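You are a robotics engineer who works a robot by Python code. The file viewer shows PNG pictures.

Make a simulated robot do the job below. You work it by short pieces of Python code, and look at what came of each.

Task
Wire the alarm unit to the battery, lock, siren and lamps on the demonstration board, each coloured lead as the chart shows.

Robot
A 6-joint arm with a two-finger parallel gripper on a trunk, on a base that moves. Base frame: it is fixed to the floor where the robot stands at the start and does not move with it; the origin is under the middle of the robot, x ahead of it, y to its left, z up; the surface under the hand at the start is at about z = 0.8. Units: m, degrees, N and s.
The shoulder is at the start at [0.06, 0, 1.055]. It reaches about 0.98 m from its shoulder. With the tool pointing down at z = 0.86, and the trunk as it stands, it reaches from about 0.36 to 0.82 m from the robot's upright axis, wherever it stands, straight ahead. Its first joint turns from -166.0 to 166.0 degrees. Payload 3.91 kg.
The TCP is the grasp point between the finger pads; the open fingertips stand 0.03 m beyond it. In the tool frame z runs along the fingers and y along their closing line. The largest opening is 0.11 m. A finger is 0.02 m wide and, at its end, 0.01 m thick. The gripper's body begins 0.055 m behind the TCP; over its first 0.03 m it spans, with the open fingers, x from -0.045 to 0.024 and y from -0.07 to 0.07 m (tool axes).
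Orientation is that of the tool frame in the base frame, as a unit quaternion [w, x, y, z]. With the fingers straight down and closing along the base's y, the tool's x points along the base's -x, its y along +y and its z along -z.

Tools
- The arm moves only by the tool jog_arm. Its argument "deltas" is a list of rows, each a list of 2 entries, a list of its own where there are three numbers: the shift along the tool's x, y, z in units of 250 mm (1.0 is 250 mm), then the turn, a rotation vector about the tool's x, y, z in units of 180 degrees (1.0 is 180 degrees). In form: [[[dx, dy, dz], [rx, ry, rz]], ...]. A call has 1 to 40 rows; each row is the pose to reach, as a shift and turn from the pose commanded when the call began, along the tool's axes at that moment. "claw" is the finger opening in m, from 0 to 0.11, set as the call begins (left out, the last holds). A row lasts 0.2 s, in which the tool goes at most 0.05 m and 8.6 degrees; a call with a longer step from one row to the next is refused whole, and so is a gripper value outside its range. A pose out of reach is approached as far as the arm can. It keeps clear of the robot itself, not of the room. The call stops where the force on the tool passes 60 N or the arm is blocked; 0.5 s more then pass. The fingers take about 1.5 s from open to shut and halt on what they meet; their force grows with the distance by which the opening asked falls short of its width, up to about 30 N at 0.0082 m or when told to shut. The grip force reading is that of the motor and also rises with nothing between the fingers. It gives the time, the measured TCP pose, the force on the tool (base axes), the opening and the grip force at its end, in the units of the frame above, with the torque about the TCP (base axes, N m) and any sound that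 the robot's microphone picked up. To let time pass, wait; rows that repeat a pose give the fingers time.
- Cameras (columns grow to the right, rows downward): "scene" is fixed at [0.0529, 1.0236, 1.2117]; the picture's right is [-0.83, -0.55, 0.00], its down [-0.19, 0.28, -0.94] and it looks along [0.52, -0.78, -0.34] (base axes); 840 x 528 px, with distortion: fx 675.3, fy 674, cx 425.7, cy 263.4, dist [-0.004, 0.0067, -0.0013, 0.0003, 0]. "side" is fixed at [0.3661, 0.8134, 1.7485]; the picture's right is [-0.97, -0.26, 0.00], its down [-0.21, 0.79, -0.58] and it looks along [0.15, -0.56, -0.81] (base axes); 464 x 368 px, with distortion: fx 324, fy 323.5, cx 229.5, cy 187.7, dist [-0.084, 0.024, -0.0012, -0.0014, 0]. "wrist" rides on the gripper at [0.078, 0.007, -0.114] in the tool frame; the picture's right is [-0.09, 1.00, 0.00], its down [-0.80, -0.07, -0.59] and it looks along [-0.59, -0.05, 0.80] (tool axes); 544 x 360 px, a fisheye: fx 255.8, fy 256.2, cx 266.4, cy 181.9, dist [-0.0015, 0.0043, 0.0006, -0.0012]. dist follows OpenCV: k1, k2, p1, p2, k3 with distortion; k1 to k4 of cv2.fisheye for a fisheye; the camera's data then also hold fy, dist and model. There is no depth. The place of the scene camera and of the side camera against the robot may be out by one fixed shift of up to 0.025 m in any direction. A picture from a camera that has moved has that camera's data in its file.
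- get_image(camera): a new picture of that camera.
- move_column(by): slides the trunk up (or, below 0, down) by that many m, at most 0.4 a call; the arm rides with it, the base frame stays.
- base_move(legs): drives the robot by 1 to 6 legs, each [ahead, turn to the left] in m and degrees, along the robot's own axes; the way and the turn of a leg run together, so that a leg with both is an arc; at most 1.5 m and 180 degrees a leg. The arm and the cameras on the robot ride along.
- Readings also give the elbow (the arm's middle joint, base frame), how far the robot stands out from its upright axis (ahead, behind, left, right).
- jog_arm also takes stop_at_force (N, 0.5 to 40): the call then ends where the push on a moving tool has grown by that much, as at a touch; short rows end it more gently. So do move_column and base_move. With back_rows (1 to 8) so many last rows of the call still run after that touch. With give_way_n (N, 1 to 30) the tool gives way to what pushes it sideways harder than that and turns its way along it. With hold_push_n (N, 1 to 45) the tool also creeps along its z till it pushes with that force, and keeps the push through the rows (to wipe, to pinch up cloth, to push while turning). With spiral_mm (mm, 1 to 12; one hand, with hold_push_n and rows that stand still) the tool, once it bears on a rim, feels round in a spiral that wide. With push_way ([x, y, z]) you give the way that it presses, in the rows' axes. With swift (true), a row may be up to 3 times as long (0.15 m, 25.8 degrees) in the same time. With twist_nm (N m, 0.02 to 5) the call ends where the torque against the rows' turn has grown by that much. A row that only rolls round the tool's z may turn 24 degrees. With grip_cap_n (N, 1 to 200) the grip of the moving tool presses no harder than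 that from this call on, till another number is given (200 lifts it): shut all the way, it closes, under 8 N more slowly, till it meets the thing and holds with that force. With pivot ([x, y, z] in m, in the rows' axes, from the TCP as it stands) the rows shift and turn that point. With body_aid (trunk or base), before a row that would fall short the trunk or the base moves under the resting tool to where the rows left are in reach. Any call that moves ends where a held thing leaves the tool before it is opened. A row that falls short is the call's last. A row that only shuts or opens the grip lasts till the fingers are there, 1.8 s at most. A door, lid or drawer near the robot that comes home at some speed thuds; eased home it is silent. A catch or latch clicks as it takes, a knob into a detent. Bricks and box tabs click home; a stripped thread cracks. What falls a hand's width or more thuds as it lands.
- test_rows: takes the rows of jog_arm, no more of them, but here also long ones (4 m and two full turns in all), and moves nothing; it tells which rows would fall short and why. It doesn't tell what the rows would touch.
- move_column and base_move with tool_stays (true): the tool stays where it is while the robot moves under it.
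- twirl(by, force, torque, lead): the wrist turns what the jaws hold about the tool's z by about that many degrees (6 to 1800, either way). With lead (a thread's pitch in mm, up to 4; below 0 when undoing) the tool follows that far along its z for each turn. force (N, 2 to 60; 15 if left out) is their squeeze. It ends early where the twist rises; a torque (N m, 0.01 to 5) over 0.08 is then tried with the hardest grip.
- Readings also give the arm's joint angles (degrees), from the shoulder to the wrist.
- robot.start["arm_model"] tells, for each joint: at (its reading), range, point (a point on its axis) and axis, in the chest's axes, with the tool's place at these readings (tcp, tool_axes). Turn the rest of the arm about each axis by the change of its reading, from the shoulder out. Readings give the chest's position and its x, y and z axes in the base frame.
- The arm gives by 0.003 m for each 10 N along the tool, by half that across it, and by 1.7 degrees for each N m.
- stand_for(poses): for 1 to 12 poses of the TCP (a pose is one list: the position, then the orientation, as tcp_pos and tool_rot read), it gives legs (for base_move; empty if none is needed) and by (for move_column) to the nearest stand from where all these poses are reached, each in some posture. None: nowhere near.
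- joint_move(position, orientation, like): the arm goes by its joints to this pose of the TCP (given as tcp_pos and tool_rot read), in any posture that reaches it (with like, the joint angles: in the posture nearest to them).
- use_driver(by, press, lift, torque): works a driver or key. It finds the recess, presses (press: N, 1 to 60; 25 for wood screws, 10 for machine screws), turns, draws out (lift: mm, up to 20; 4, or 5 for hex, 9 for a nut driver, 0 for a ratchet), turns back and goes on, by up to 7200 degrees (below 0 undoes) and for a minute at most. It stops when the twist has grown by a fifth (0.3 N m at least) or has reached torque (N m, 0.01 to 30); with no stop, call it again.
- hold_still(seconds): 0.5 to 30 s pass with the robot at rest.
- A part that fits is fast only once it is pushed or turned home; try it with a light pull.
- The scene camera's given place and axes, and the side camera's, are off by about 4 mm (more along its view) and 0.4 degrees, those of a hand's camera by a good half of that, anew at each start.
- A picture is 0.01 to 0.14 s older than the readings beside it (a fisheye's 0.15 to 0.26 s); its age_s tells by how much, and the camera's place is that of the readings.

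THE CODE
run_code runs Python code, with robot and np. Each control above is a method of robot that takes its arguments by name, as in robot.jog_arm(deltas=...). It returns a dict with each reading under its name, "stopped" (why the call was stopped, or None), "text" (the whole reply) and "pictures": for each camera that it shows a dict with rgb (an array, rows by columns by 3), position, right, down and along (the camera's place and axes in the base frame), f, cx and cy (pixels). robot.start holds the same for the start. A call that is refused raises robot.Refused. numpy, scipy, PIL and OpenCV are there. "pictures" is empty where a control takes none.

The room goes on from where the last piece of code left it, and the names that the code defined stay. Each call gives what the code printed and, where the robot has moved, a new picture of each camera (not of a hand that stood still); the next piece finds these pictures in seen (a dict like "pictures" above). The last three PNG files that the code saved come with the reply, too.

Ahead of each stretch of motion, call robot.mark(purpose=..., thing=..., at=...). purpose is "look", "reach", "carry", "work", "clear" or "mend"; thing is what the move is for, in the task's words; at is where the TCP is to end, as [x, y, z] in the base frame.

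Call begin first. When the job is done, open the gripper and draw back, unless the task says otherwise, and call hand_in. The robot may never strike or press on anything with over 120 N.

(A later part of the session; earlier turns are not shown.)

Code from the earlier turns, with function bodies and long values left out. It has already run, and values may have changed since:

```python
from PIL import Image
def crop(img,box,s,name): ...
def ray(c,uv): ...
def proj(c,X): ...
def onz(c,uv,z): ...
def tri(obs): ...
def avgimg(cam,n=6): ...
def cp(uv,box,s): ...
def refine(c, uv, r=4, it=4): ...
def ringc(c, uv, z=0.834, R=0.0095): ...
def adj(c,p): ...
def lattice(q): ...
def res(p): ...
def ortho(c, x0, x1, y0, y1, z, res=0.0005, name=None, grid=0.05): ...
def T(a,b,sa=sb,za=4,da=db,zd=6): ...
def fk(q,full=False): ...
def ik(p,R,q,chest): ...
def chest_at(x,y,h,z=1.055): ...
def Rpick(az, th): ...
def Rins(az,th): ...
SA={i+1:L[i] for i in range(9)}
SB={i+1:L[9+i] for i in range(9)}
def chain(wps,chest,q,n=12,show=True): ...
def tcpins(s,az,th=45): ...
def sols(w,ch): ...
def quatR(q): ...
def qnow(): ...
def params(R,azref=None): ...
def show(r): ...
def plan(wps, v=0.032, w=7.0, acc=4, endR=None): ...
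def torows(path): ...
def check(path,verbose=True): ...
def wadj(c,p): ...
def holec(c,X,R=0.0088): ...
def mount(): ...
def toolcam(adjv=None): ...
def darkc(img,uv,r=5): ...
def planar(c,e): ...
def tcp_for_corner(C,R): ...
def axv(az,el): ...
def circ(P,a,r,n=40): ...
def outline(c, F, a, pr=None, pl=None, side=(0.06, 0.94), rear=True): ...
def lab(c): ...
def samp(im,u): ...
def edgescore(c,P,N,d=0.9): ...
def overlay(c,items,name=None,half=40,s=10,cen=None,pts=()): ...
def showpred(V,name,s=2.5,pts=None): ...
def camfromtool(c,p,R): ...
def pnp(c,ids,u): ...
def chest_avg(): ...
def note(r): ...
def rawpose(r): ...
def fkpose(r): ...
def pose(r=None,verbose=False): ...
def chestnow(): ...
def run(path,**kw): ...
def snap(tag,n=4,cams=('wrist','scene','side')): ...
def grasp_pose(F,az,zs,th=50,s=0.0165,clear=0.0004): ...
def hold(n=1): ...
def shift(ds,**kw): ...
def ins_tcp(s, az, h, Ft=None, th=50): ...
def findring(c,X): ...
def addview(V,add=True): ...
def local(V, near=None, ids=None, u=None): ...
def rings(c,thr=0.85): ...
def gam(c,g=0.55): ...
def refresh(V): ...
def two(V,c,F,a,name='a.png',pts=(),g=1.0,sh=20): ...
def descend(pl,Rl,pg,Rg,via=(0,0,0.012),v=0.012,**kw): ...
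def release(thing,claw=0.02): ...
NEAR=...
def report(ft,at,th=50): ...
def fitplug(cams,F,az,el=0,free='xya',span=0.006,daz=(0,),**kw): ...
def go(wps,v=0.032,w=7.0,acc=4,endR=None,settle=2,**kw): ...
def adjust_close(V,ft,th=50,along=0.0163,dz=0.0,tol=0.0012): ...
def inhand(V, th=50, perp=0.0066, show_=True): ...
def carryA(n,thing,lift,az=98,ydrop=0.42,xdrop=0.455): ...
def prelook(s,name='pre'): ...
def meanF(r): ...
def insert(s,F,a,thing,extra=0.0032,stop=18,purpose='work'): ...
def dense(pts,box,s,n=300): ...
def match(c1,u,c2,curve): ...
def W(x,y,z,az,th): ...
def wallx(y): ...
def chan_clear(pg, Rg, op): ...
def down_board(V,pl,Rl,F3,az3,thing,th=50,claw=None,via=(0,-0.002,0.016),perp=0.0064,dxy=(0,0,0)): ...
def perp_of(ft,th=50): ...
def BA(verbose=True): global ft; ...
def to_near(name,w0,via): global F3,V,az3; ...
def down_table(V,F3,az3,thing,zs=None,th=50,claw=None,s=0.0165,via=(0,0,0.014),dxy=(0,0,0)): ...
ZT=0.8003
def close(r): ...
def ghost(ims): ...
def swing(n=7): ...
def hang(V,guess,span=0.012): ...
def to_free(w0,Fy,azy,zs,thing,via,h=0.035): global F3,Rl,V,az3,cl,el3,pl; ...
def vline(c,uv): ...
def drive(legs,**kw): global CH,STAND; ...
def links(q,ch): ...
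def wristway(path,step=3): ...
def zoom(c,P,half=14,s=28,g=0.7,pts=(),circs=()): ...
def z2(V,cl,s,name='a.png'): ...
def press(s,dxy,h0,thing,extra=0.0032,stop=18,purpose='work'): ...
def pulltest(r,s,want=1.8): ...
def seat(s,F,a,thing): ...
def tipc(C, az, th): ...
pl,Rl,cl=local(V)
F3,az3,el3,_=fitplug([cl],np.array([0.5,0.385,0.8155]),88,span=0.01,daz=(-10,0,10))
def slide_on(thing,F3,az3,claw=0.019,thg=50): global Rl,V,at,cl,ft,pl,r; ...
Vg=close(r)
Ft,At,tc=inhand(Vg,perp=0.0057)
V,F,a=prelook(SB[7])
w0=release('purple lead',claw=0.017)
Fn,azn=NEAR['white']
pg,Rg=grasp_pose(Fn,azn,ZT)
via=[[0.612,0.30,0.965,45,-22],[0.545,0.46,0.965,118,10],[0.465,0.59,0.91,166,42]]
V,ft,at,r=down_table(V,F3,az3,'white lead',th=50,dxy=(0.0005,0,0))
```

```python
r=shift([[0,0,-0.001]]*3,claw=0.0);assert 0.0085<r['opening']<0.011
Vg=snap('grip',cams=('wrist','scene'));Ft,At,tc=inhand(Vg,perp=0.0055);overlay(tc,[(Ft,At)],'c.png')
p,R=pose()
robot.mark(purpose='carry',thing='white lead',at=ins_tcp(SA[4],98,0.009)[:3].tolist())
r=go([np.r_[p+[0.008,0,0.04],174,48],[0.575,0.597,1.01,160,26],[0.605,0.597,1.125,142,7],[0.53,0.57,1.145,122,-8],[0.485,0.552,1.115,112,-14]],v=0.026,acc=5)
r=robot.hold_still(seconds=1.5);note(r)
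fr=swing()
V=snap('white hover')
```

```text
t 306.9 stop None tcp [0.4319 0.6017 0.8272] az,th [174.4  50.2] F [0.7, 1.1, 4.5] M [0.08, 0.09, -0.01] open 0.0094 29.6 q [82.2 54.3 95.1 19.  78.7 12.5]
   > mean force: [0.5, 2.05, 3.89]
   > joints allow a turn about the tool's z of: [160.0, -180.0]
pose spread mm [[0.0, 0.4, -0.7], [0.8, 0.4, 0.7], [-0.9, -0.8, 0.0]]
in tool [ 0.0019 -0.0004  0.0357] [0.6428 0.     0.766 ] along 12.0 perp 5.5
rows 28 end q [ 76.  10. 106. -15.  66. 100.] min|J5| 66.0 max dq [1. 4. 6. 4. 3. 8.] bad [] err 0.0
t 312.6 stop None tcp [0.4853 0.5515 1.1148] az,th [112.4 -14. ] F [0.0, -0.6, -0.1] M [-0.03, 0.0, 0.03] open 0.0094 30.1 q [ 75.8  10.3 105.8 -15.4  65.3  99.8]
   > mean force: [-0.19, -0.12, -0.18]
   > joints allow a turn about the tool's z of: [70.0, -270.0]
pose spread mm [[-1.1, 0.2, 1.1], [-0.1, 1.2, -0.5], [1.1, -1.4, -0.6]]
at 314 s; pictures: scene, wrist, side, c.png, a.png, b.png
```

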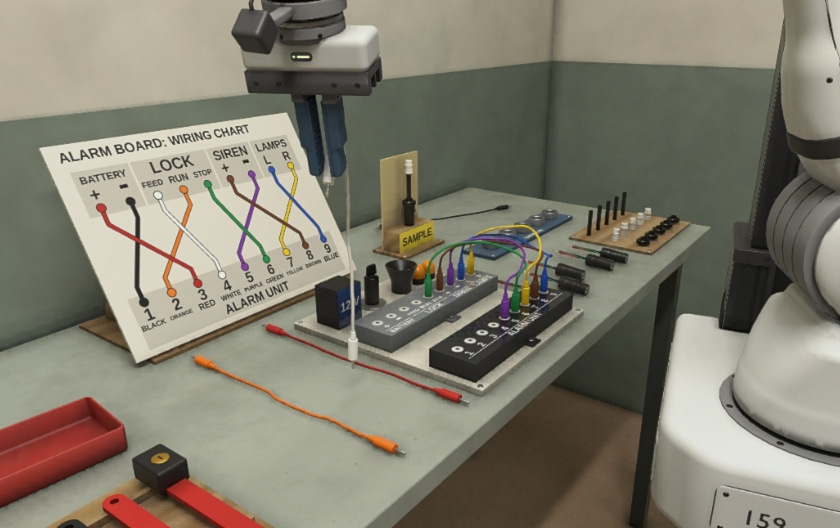

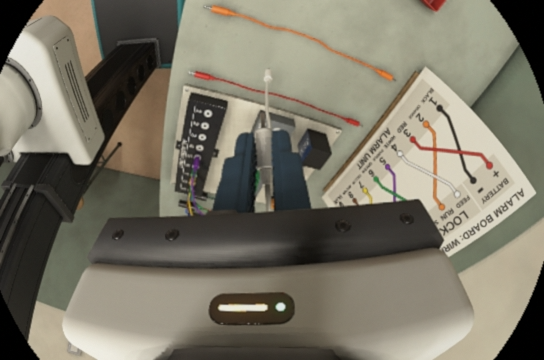

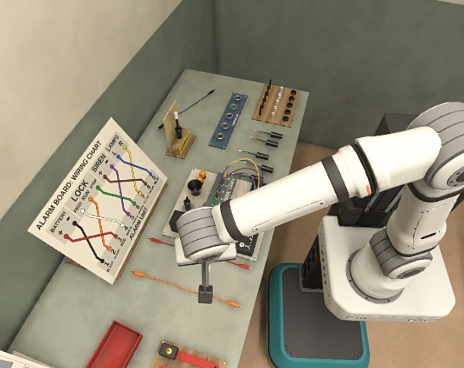

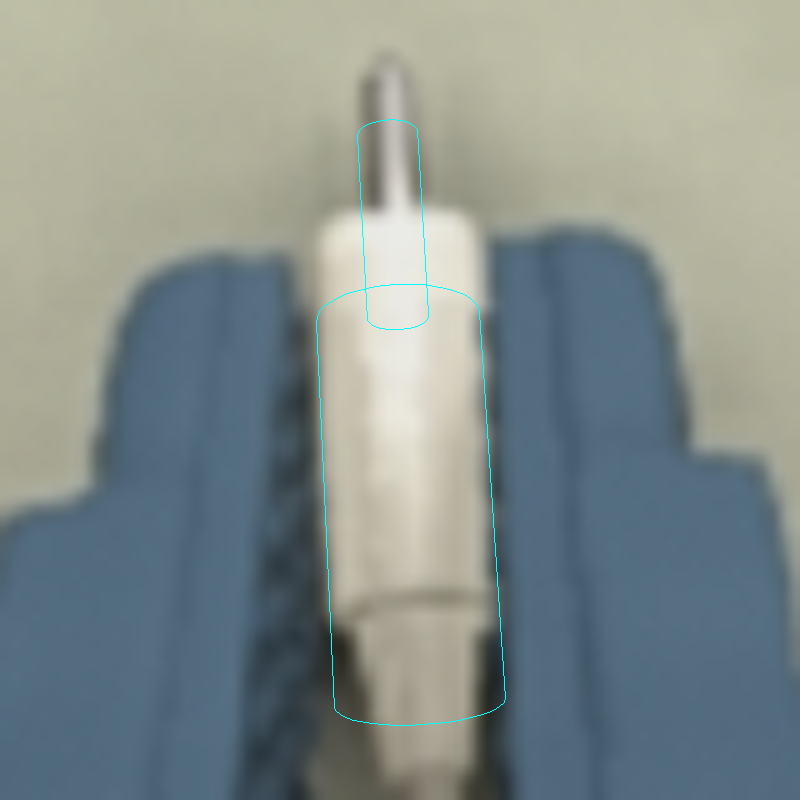

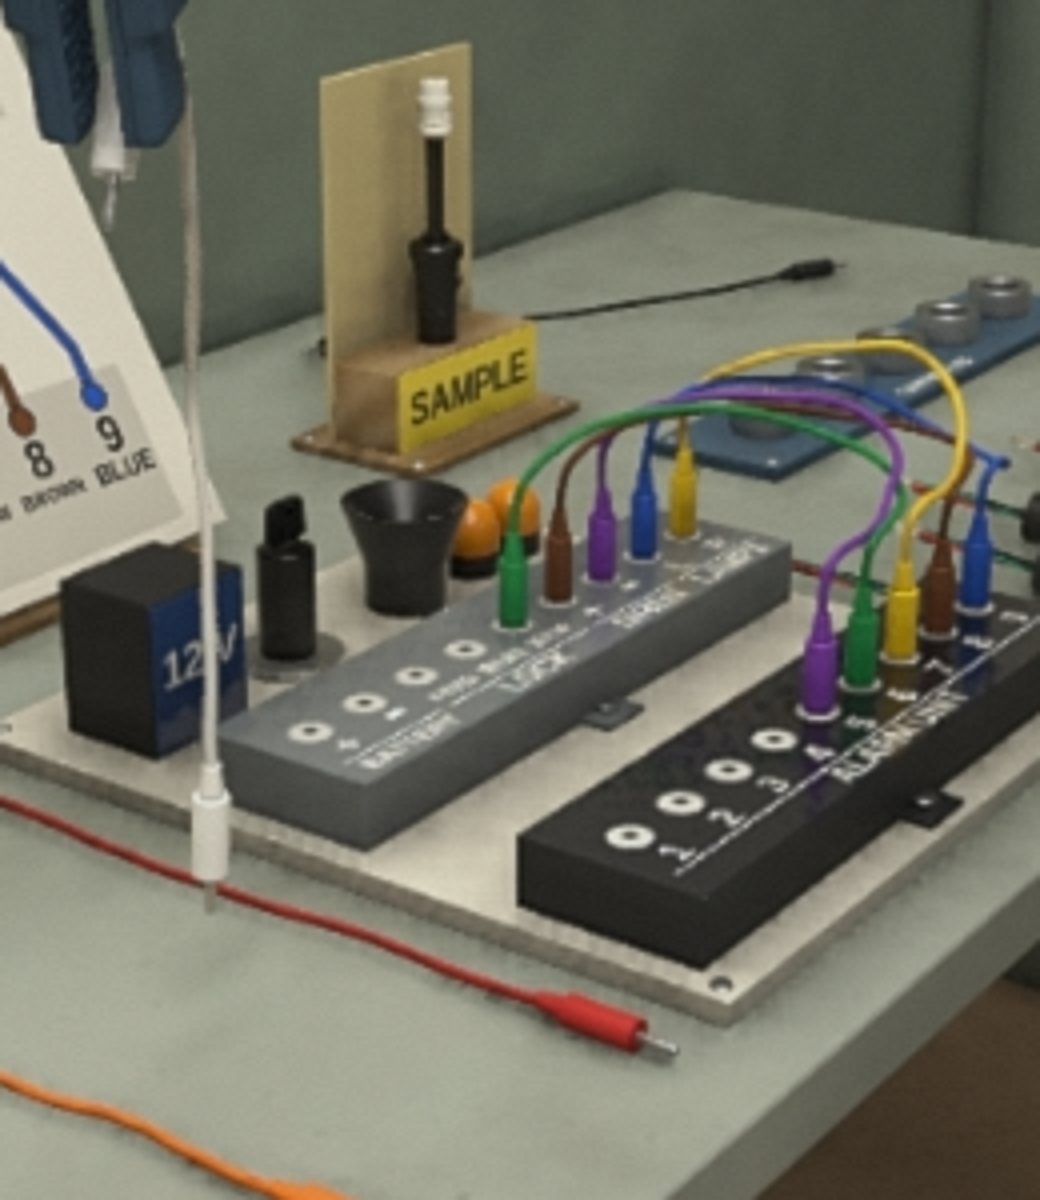

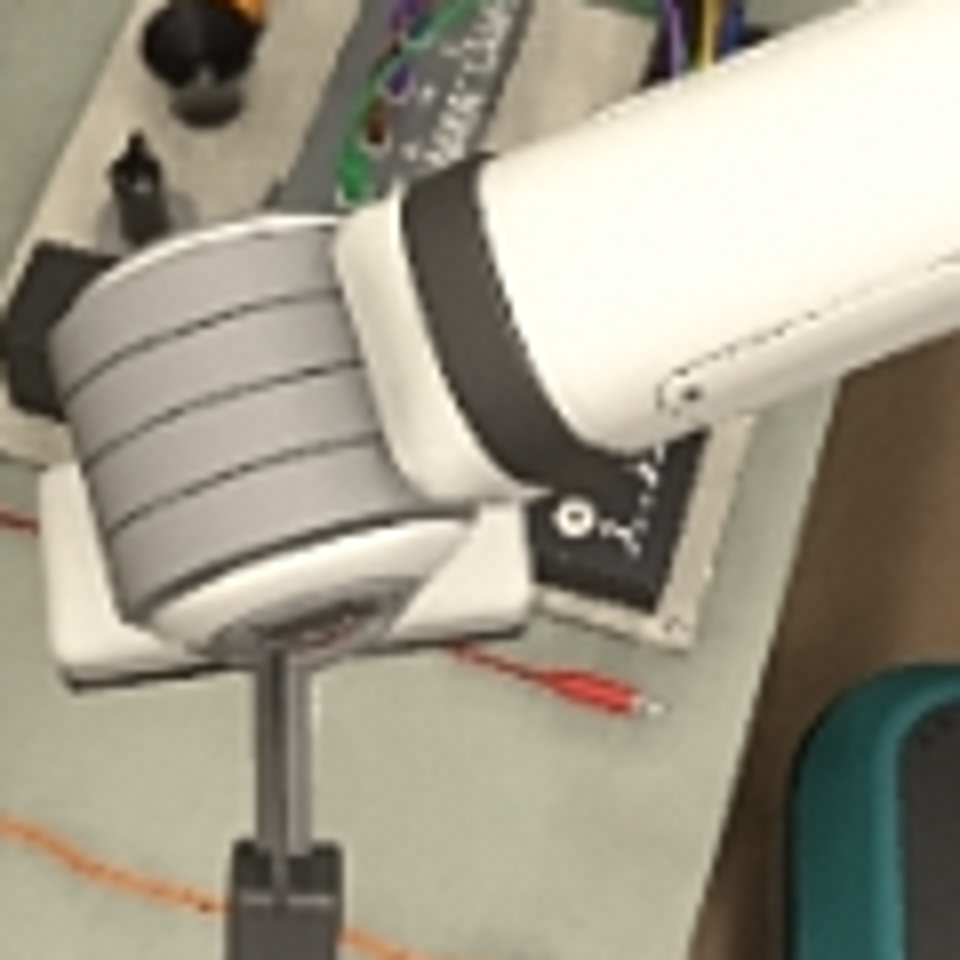

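```python
def inhand(V,th=50,perp=0.0057,rng=(0.0152,0.0200)):
    tc=toolcam();tc['rgb']=V['wrist']['rgb'];tc.pop('lab',None)
    t=np.radians(th);A=np.array([np.cos(t),0,np.sin(t)]);N=np.array([np.sin(t),0,-np.cos(t)])
    def Fof(s,y): return np.array([-0.01,0,0.03])+N*perp+A*s+[0,y,0]
    best=max((edgescore(tc,*outline(tc,Fof(s,y),A,side=(0.03,0.12))),s,y) for s in np.arange(*rng,0.0002) for y in (-0.0004,-0.0002,0,0.0002))
    ft=Fof(best[1],best[2]);report(ft,A,th);return ft,A,tc
Fta,At,tca=inhand(Vg,perp=0.0055);Ft,At,tc=inhand(V,perp=0.0055)
Image.fromarray(np.hstack([overlay(tca,[(Fta,At)],s=8),overlay(tc,[(Ft,At)],s=8)])).save('c.png')
X,e=tri([(V['S'],(352.7,359)),(V['cw'],(267.7,72))]);print(X,e)
Fh=hang(V,X,span=0.003)
```

```text
in tool [0.0054 0.     0.0398] [0.6428 0.     0.766 ] along 17.4 perp 5.5
in tool [ 0.0055 -0.0004  0.0399] [0.6428 0.     0.766 ] along 17.6 perp 5.5
[0.5168 0.4869 0.8491] [array([ 0.5, -0.2]), array([ 0.3, -0.2])]
hanging face [0.5153 0.4885 0.8508] rel [ 0.0299 -0.0631 -0.2637]
at 314 s; pictures: c.png, b.png
```

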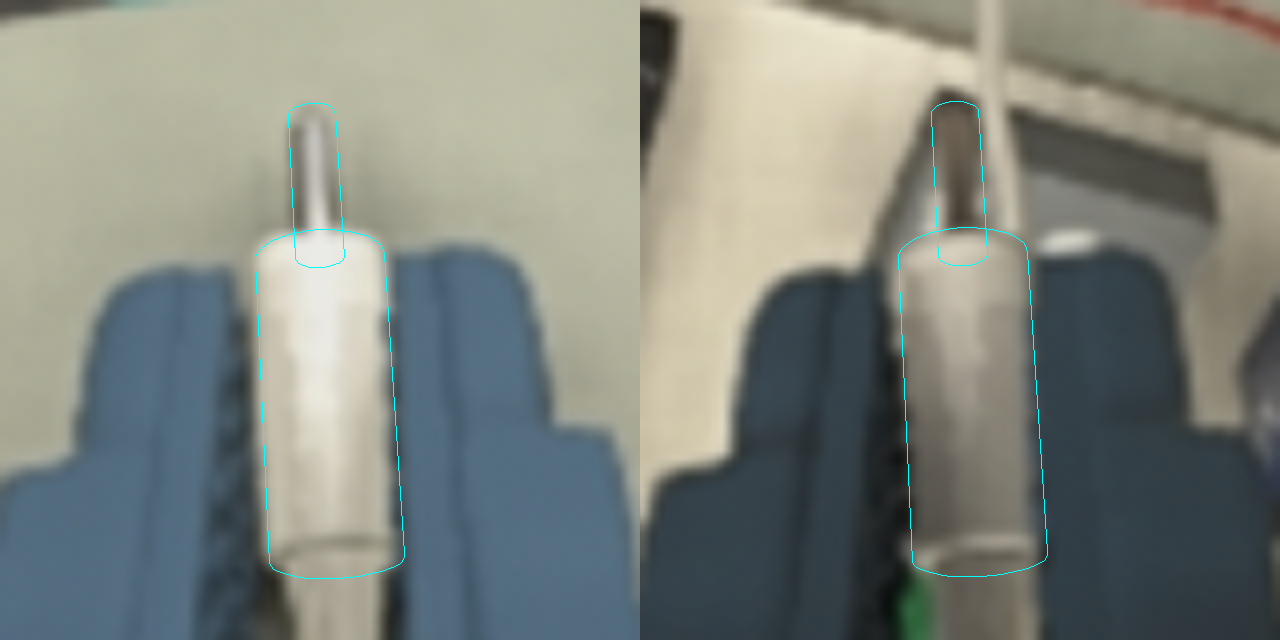

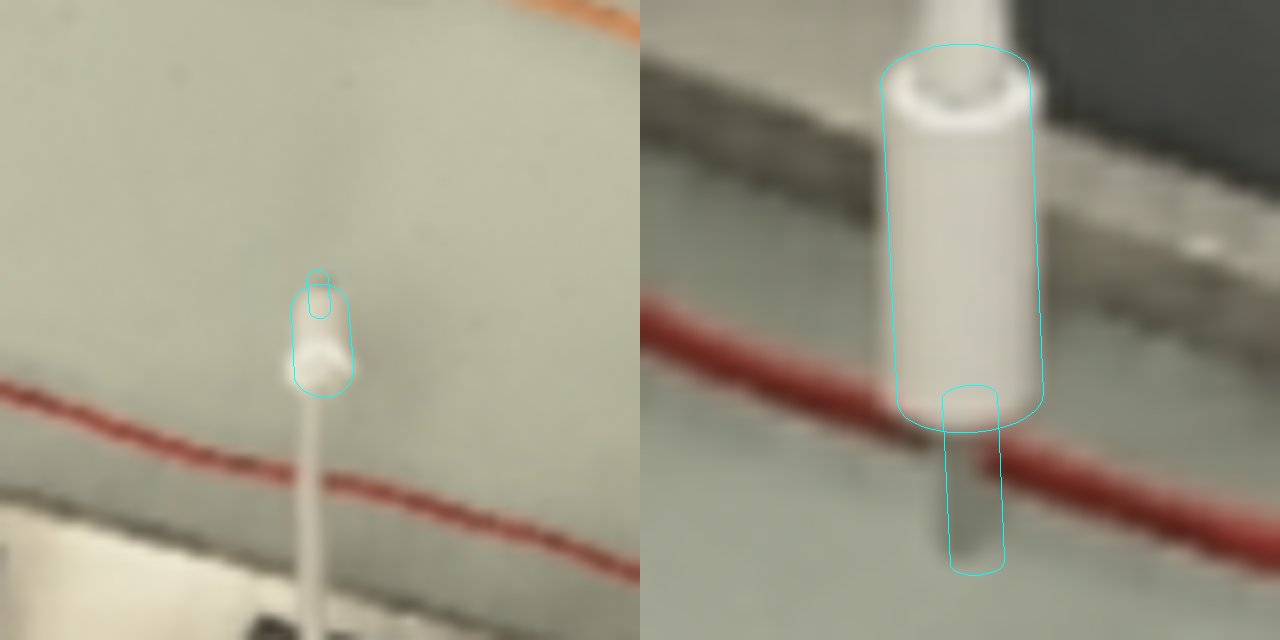

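```python
Ft=(Ft+Fta)/2
pre=ins_tcp(SA[4],98,0.009);print(pre)
robot.mark(purpose='carry',thing='white lead',at=pre[:3].tolist())
r=go([[0.478,0.555,1.074,112,-14],[0.474,0.505,1.02,108,-22],[0.464,0.415,0.968,104,-32],[0.462,0.338,0.92,100,-38],[0.449,0.313,0.899,98,-40],pre],v=0.024,acc=5)
V,F,a=prelook(SA[4])
```

```text
[  0.4349   0.3115   0.8931  98.     -40.    ]
rows 23 end q [ 95.  28. 135. -72.  43. 154.] min|J5| 43.0 max dq [2. 2. 2. 4. 3. 4.] bad [] err 0.0
t 319.0 stop None tcp [0.4335 0.311  0.8932] az,th [ 97.9 -40.3] F [0.5, 0.5, -0.1] M [0.02, -0.03, 0.03] open 0.0094 30.1 q [ 94.7  27.7 135.1 -72.   42.9 154.3]
   > mean force: [-0.02, -0.23, -0.11]
   > joints allow a turn about the tool's z of: [10.0, -320.0]
pose spread mm [[-0.5, 0.8, 0.1], [-0.0, 0.8, 0.6], [0.6, -1.6, -0.7]]
local corr mm [-0.04 -0.38  0.1 ] deg [-0.02  0.01 -0.01] n 7 res 0.04
socket-tip mm [ 1.5  1.1 -9.3] [ 0.0002 -0.0051 -1.    ]
at 319 s; pictures: scene, wrist, side, a.png, b.png
```

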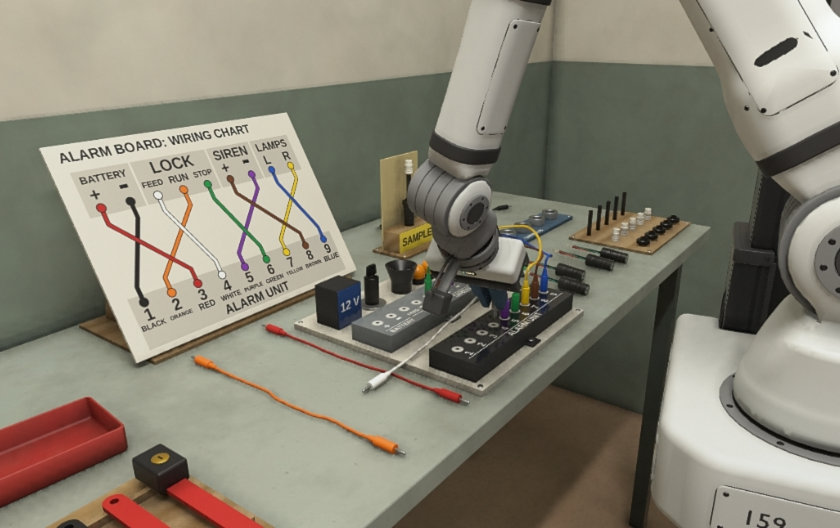

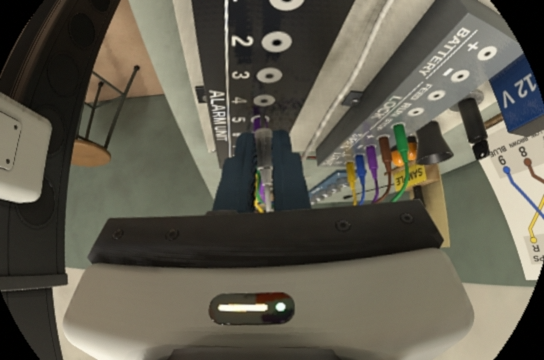

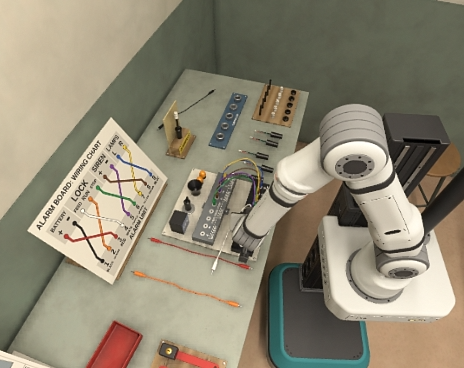

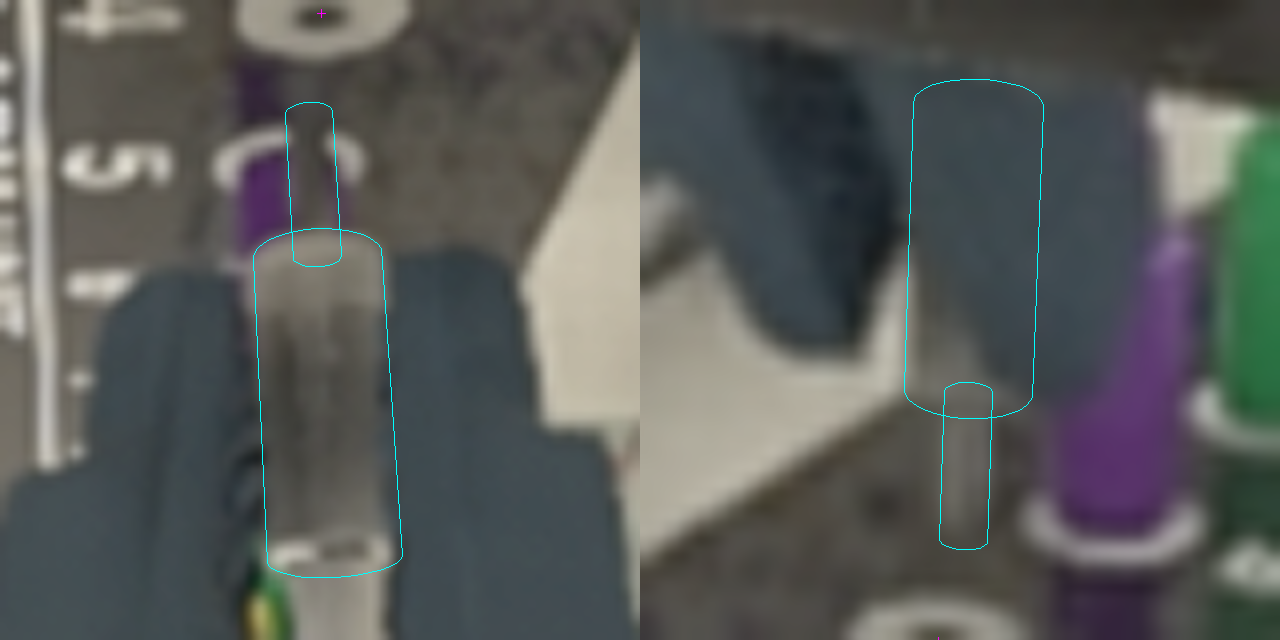

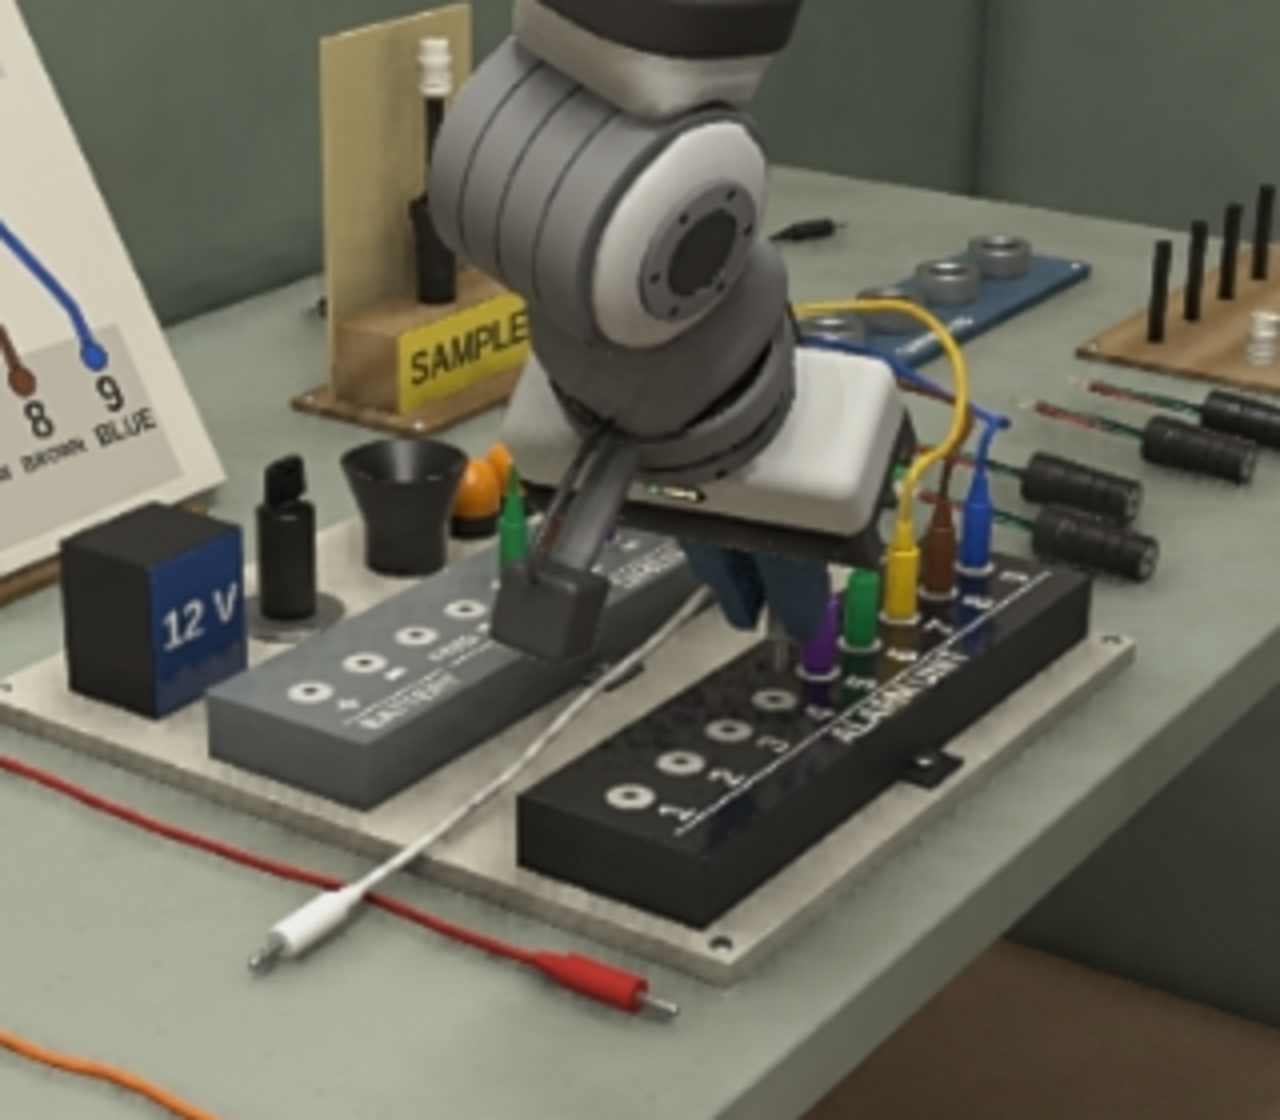

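```python
seat(SA[4],F+[0,0.0002,0],a,'white lead')
V=snap('A4 in')
X,e=tri([(V['S'],(300+277/4,150+942/4)),(V['D'],(215,266))]);print(X,e)
Fy,azy,ely,sc=fitplug([V['S'],V['D']],np.r_[X[:2],0.8053],88,0,free='xya',daz=(-8,0,8),span=0.006);print(Fy,azy,ely,sc)
Image.fromarray(np.hstack([overlay(V['S'],[(Fy,axv(azy,ely))],s=12,half=30),overlay(V['D'],[(Fy,axv(azy,ely))],s=24,half=15)])).save('b.png')
```

```text
t 321.4 stop None tcp [0.4351 0.3119 0.8701] az,th [ 97.9 -40.8] F [0.0, -1.0, 7.6] M [-0.19, -0.07, 0.0] open 0.0094 30.2 q [ 94.4  31.8 134.5 -75.6  42.4 159.5]
   > mean force: [-0.72, -0.64, 8.4]
   > joints allow a turn about the tool's z of: [10.0, -330.0]
   > heard: snap
pose spread mm [[-0.7, -0.0, -0.5], [0.5, 1.0, -0.1], [0.2, -1.0, 0.5]]
local corr mm [ 0.06 -0.59 -0.2 ] deg [-0.05  0.02 -0.  ] n 7 res 0.39
face-socket mm [ 0.2 -0.7 -0.4]
t 322.5 stop None tcp [0.4349 0.3117 0.8701] az,th [ 97.9 -40.1] F [0.5, 0.6, -3.0] M [0.08, 0.01, -0.02] open 0.0094 30.3 q [ 94.7  31.5 134.6 -75.3  41.8 158.8]
   > mean force: [-0.23, 0.25, -2.73]
   > joints allow a turn about the tool's z of: [10.0, -330.0]
pose spread mm [[-0.4, -0.2, -0.3], [0.3, 0.9, 0.2], [0.1, -0.6, 0.0]]
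local corr mm [ 0.37 -0.86 -0.01] deg [-0.07  0.03 -0.01] n 7 res 0.34
face-socket mm [ 0.2 -0.8 -0.5]
pose spread mm [[-0.4, -0.2, -0.3], [0.3, 0.9, 0.2], [0.1, -0.6, 0.0]]
[0.5098 0.4587 0.8036] [array([ 4.6, -1.1]), array([-1.6,  1. ])]
[0.5102 0.4648 0.8053] 90.35974712538915 0.0 52.225925
at 323 s; pictures: scene, wrist, side, a.png, b.png
```

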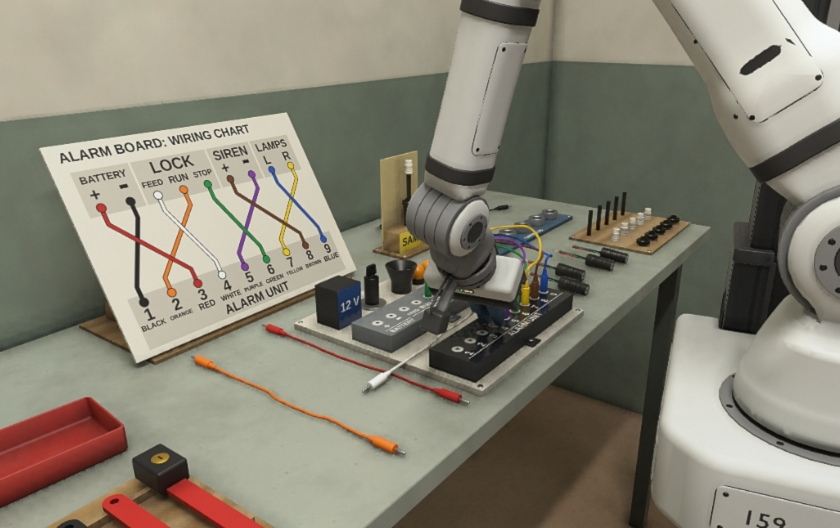

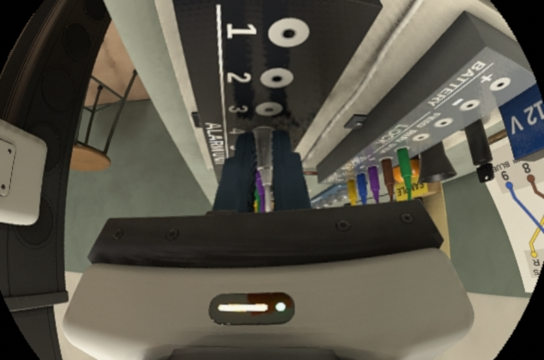

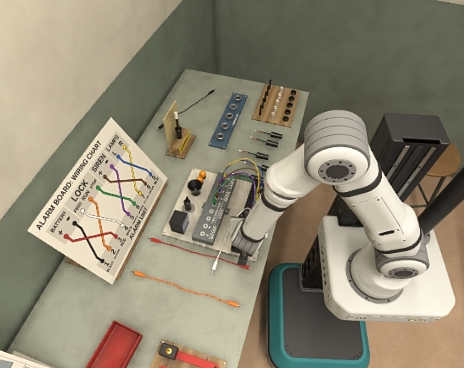

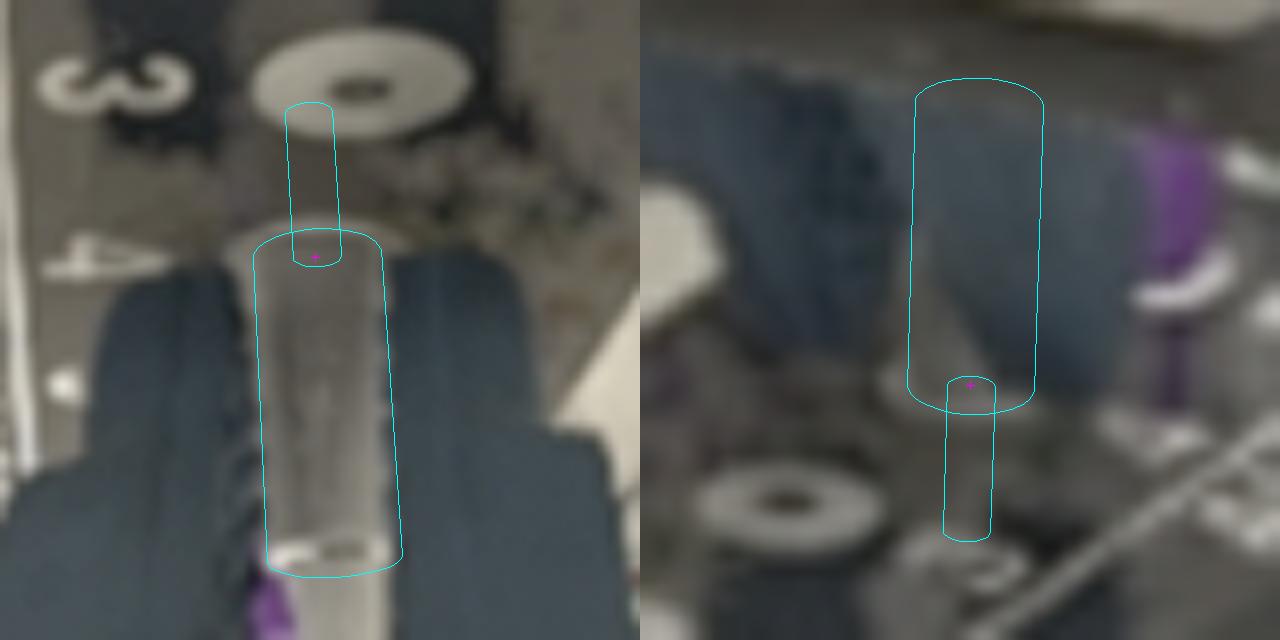

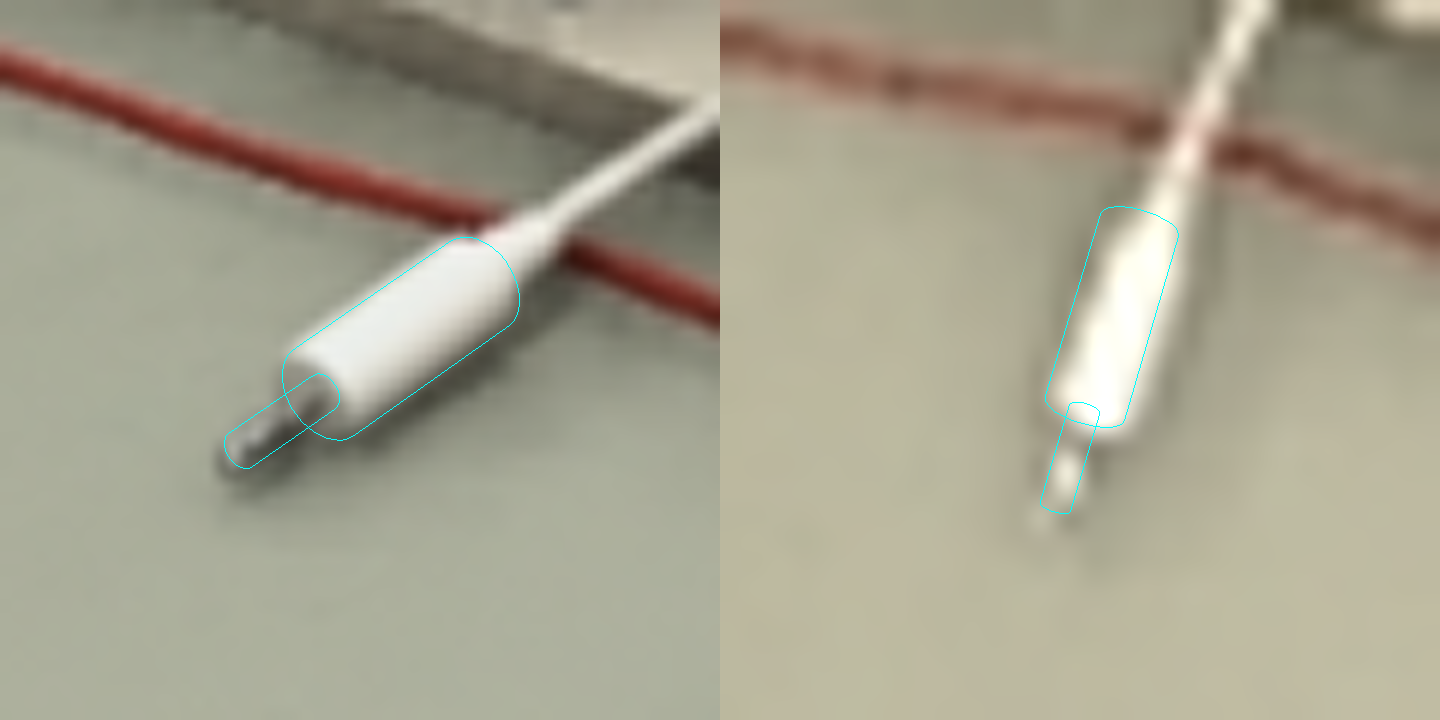

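```python
def to_free(w0,Fy,azy,zs,thing,via,h=0.033,th=50):
    global V,pl,Rl,cl,F3,az3,el3
    pg,Rg=grasp_pose(Fy,azy,zs,th=th);a=axv(azy,0)
    robot.mark(purpose='reach',thing=thing,at=pg.tolist())
    r=go([w0]+via+[np.r_[pg-a*0.014+[0,0,h+0.035],azy,th-14],np.r_[pg-a*0.007+[0,0,h],azy,th]])
    V=snap('pre free');pl,Rl=V['pose'];cl=V['cw']
    F3,az3,el3,_=fitplug([cl],np.array(Fy),azy,daz=(-6,0,6),span=0.006);print('flat fit',F3,az3)
    F5,az5,el5,_=fitplug([cl,V['S']],F3,az3,free='xyzae',span=0.002);print('free fit',F5,az5,el5)
    two(V,cl,F3,axv(az3,0));two(V,cl,F5,axv(az5,el5),name='c.png');crop(V['scene']['rgb'],(300,150,620,430),4,'b.png')
    return F5,az5,el5
w0=release('white lead',claw=0.02)
F5,az5,el5=to_free(w0,Fy+[-0.001,0.001,0],89,ZT,'white lead',[[0.462,0.385,0.935,93,-10]],th=42)
```

```text
t 323.5 stop None tcp [0.4349 0.3117 0.87  ] az,th [ 97.9 -40.1] F [-0.3, 0.4, -0.4] M [0.01, -0.02, 0.0] open 0.0196 0.1 q [ 94.7  31.5 134.6 -75.3  41.8 158.8]
   > joints allow a turn about the tool's z of: [10.0, -330.0]
rows 20 end q [115.  40. 117.  57.  51.  30.] min|J5| 35.0 max dq [ 2.  3.  2. 10.  3. 10.] bad [] err 0.0
t 327.6 stop None tcp [0.5083 0.4297 0.8625] az,th [88.9 42. ] F [-0.1, 0.4, 0.3] M [-0.02, 0.04, 0.0] open 0.0196 0.1 q [114.6  39.6 116.9  56.9  51.3  29.8]
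   > mean force: [-0.32, 0.25, 0.1]
   > joints allow a turn about the tool's z of: [140.0, -200.0]
pose spread mm [[0.3, 0.9, -0.5], [0.7, 1.3, 0.7], [-1.0, -2.2, -0.2]]
flat fit [0.5086 0.4699 0.8053] 86.49145743972656
free fit [0.5086 0.4684 0.8075] 87.22588361035282 -3.5867419986628484
at 328 s; pictures: scene, wrist, side, a.png, c.png, b.png
```

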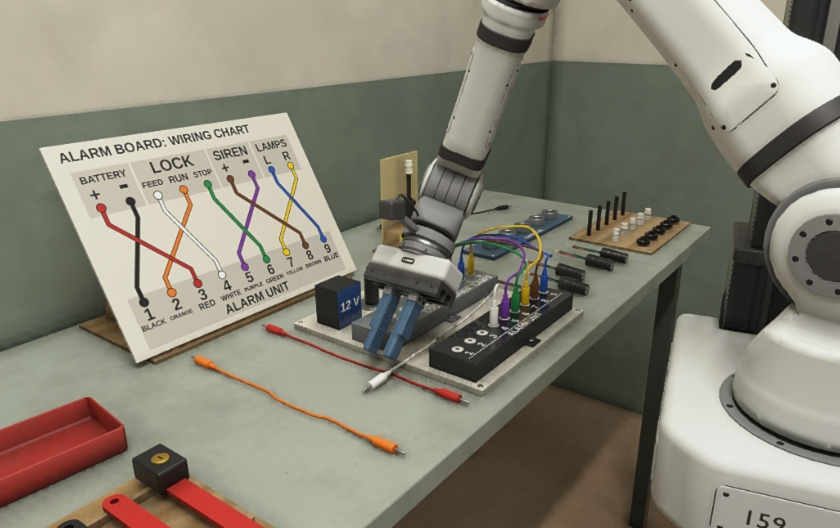

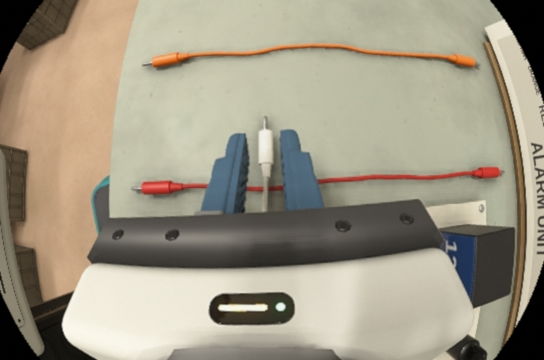

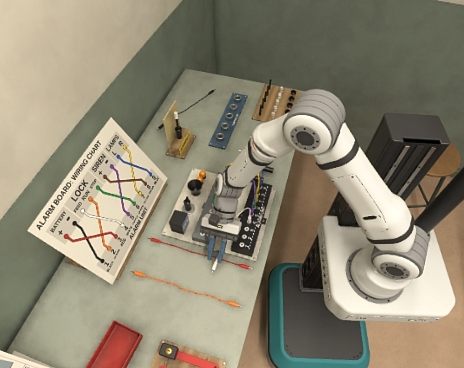

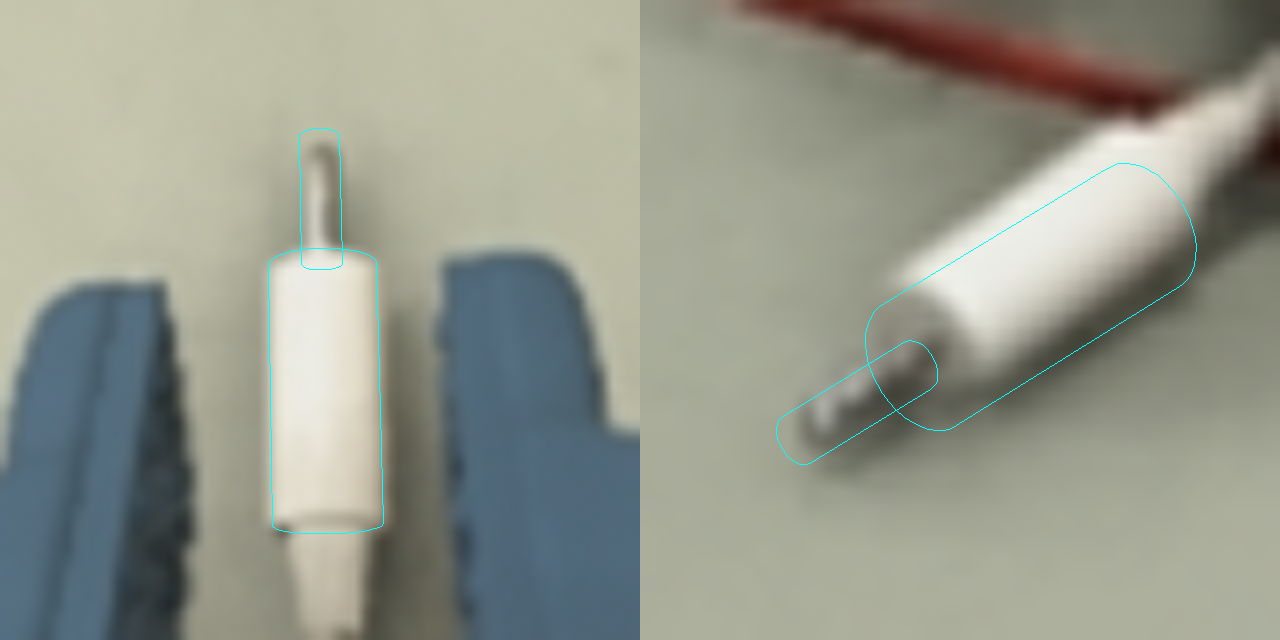

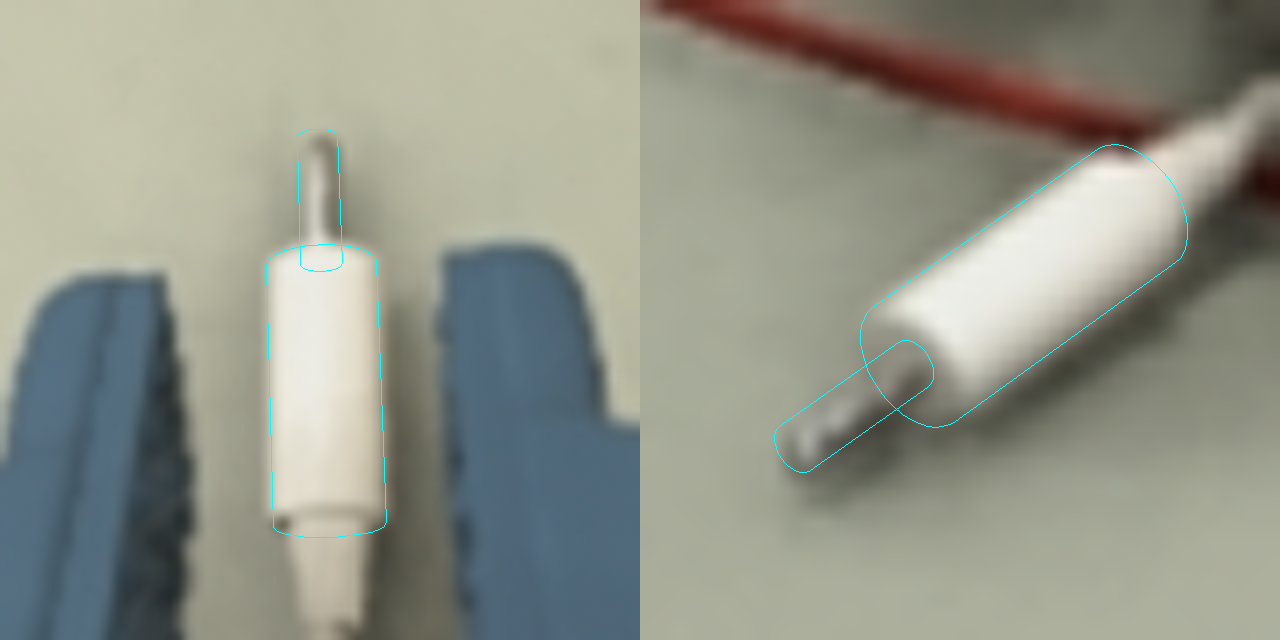

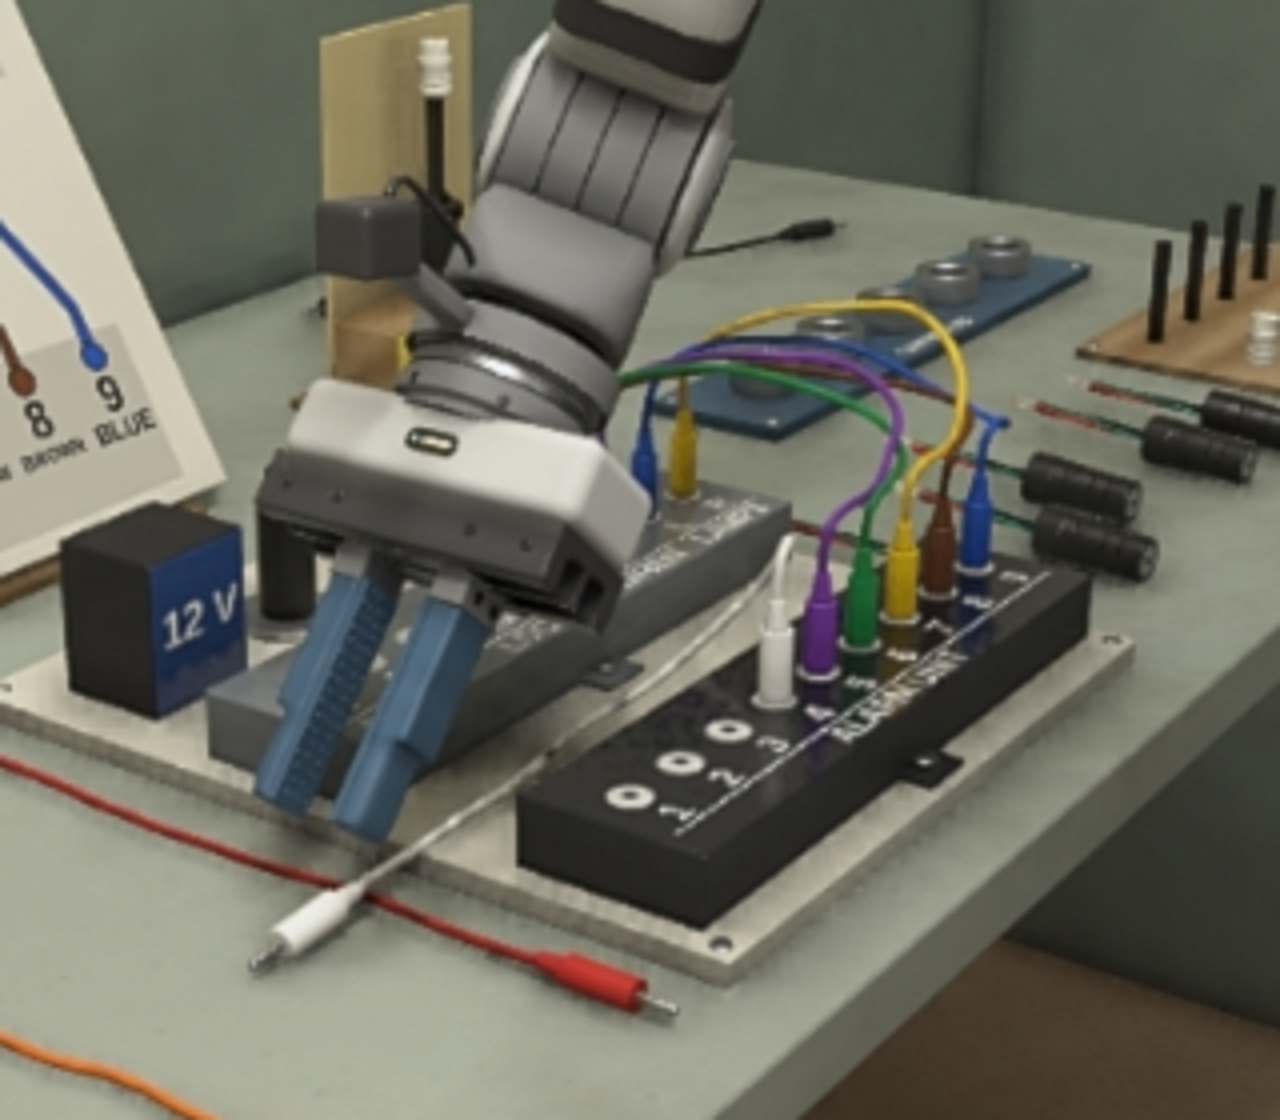

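```python
elw=-3.5;Fw=np.array([0.5086,0.4697,0.8055]);azw=86.8
pg,Rg=grasp_pose(Fw,azw,ZT,th=42,clear=0.0003,s=0.0172)
robot.mark(purpose='reach',thing='white lead',at=pg.tolist())
path=plan([np.r_[pg+[0,-0.001,0.014],azw,42],np.r_[pg,azw,42]],v=0.012,acc=2);path+=[path[-1]]*2
assert check(path,False);r=run(path)
V=snap('at plug',cams=('wrist','scene'));p,R=V['pose']
F4,az4,_,_=fitplug([V['cw']],Fw,azw,elw,span=0.003);ft=R.T@(F4-p);at=R.T@axv(az4,elw);thw=np.degrees(np.arctan2(at[2],at[0]));report(ft,at,thw);print(thw)
two(V,V['cw'],F4,axv(az4,elw),name='c.png')
assert abs(ft[1])<0.002 and perp_of(ft,thw)>0.0048
Vg=close(r);Ft,At,tc=inhand(Vg,th=thw,perp=perp_of(ft,thw)+0.0003);overlay(tc,[(Ft,At)],'b.png')
```

```text
t 329.2 stop None tcp [0.5079 0.4392 0.8292] az,th [87.1 42. ] F [0.1, -0.2, 0.5] M [0.04, 0.0, -0.05] open 0.0196 0.0 q [113.6  43.5 117.6  62.4  48.1  25.5]
   > mean force: [0.07, 0.1, 0.13]
   > joints allow a turn about the tool's z of: [140.0, -190.0]
pose spread mm [[-0.4, 0.2, -0.6], [-0.6, 1.3, 0.5], [1.0, -1.4, 0.2]]
in tool [0.006  0.0001 0.0373] [ 0.7015 -0.0057  0.7127] along 16.5 perp 6.3
45.453598651889045
t 330.2 stop None tcp [0.5082 0.439  0.8293] az,th [87. 42.] F [-0.5, 0.3, 0.4] M [0.02, 0.0, -0.04] open 0.0097 30.1 q [113.6  43.5 117.5  62.4  48.1  25.5]
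   > mean force: [-0.08, 0.13, 0.66]
   > joints allow a turn about the tool's z of: [140.0, -190.0]
pose spread mm [[-0.7, 0.1, -0.7], [-0.0, 1.3, 0.6], [0.7, -1.4, 0.1]]
in tool [ 0.0064 -0.0004  0.0372] [0.7015 0.     0.7127] along 16.6 perp 6.6
at 330 s; pictures: scene, wrist, side, c.png, b.png
```

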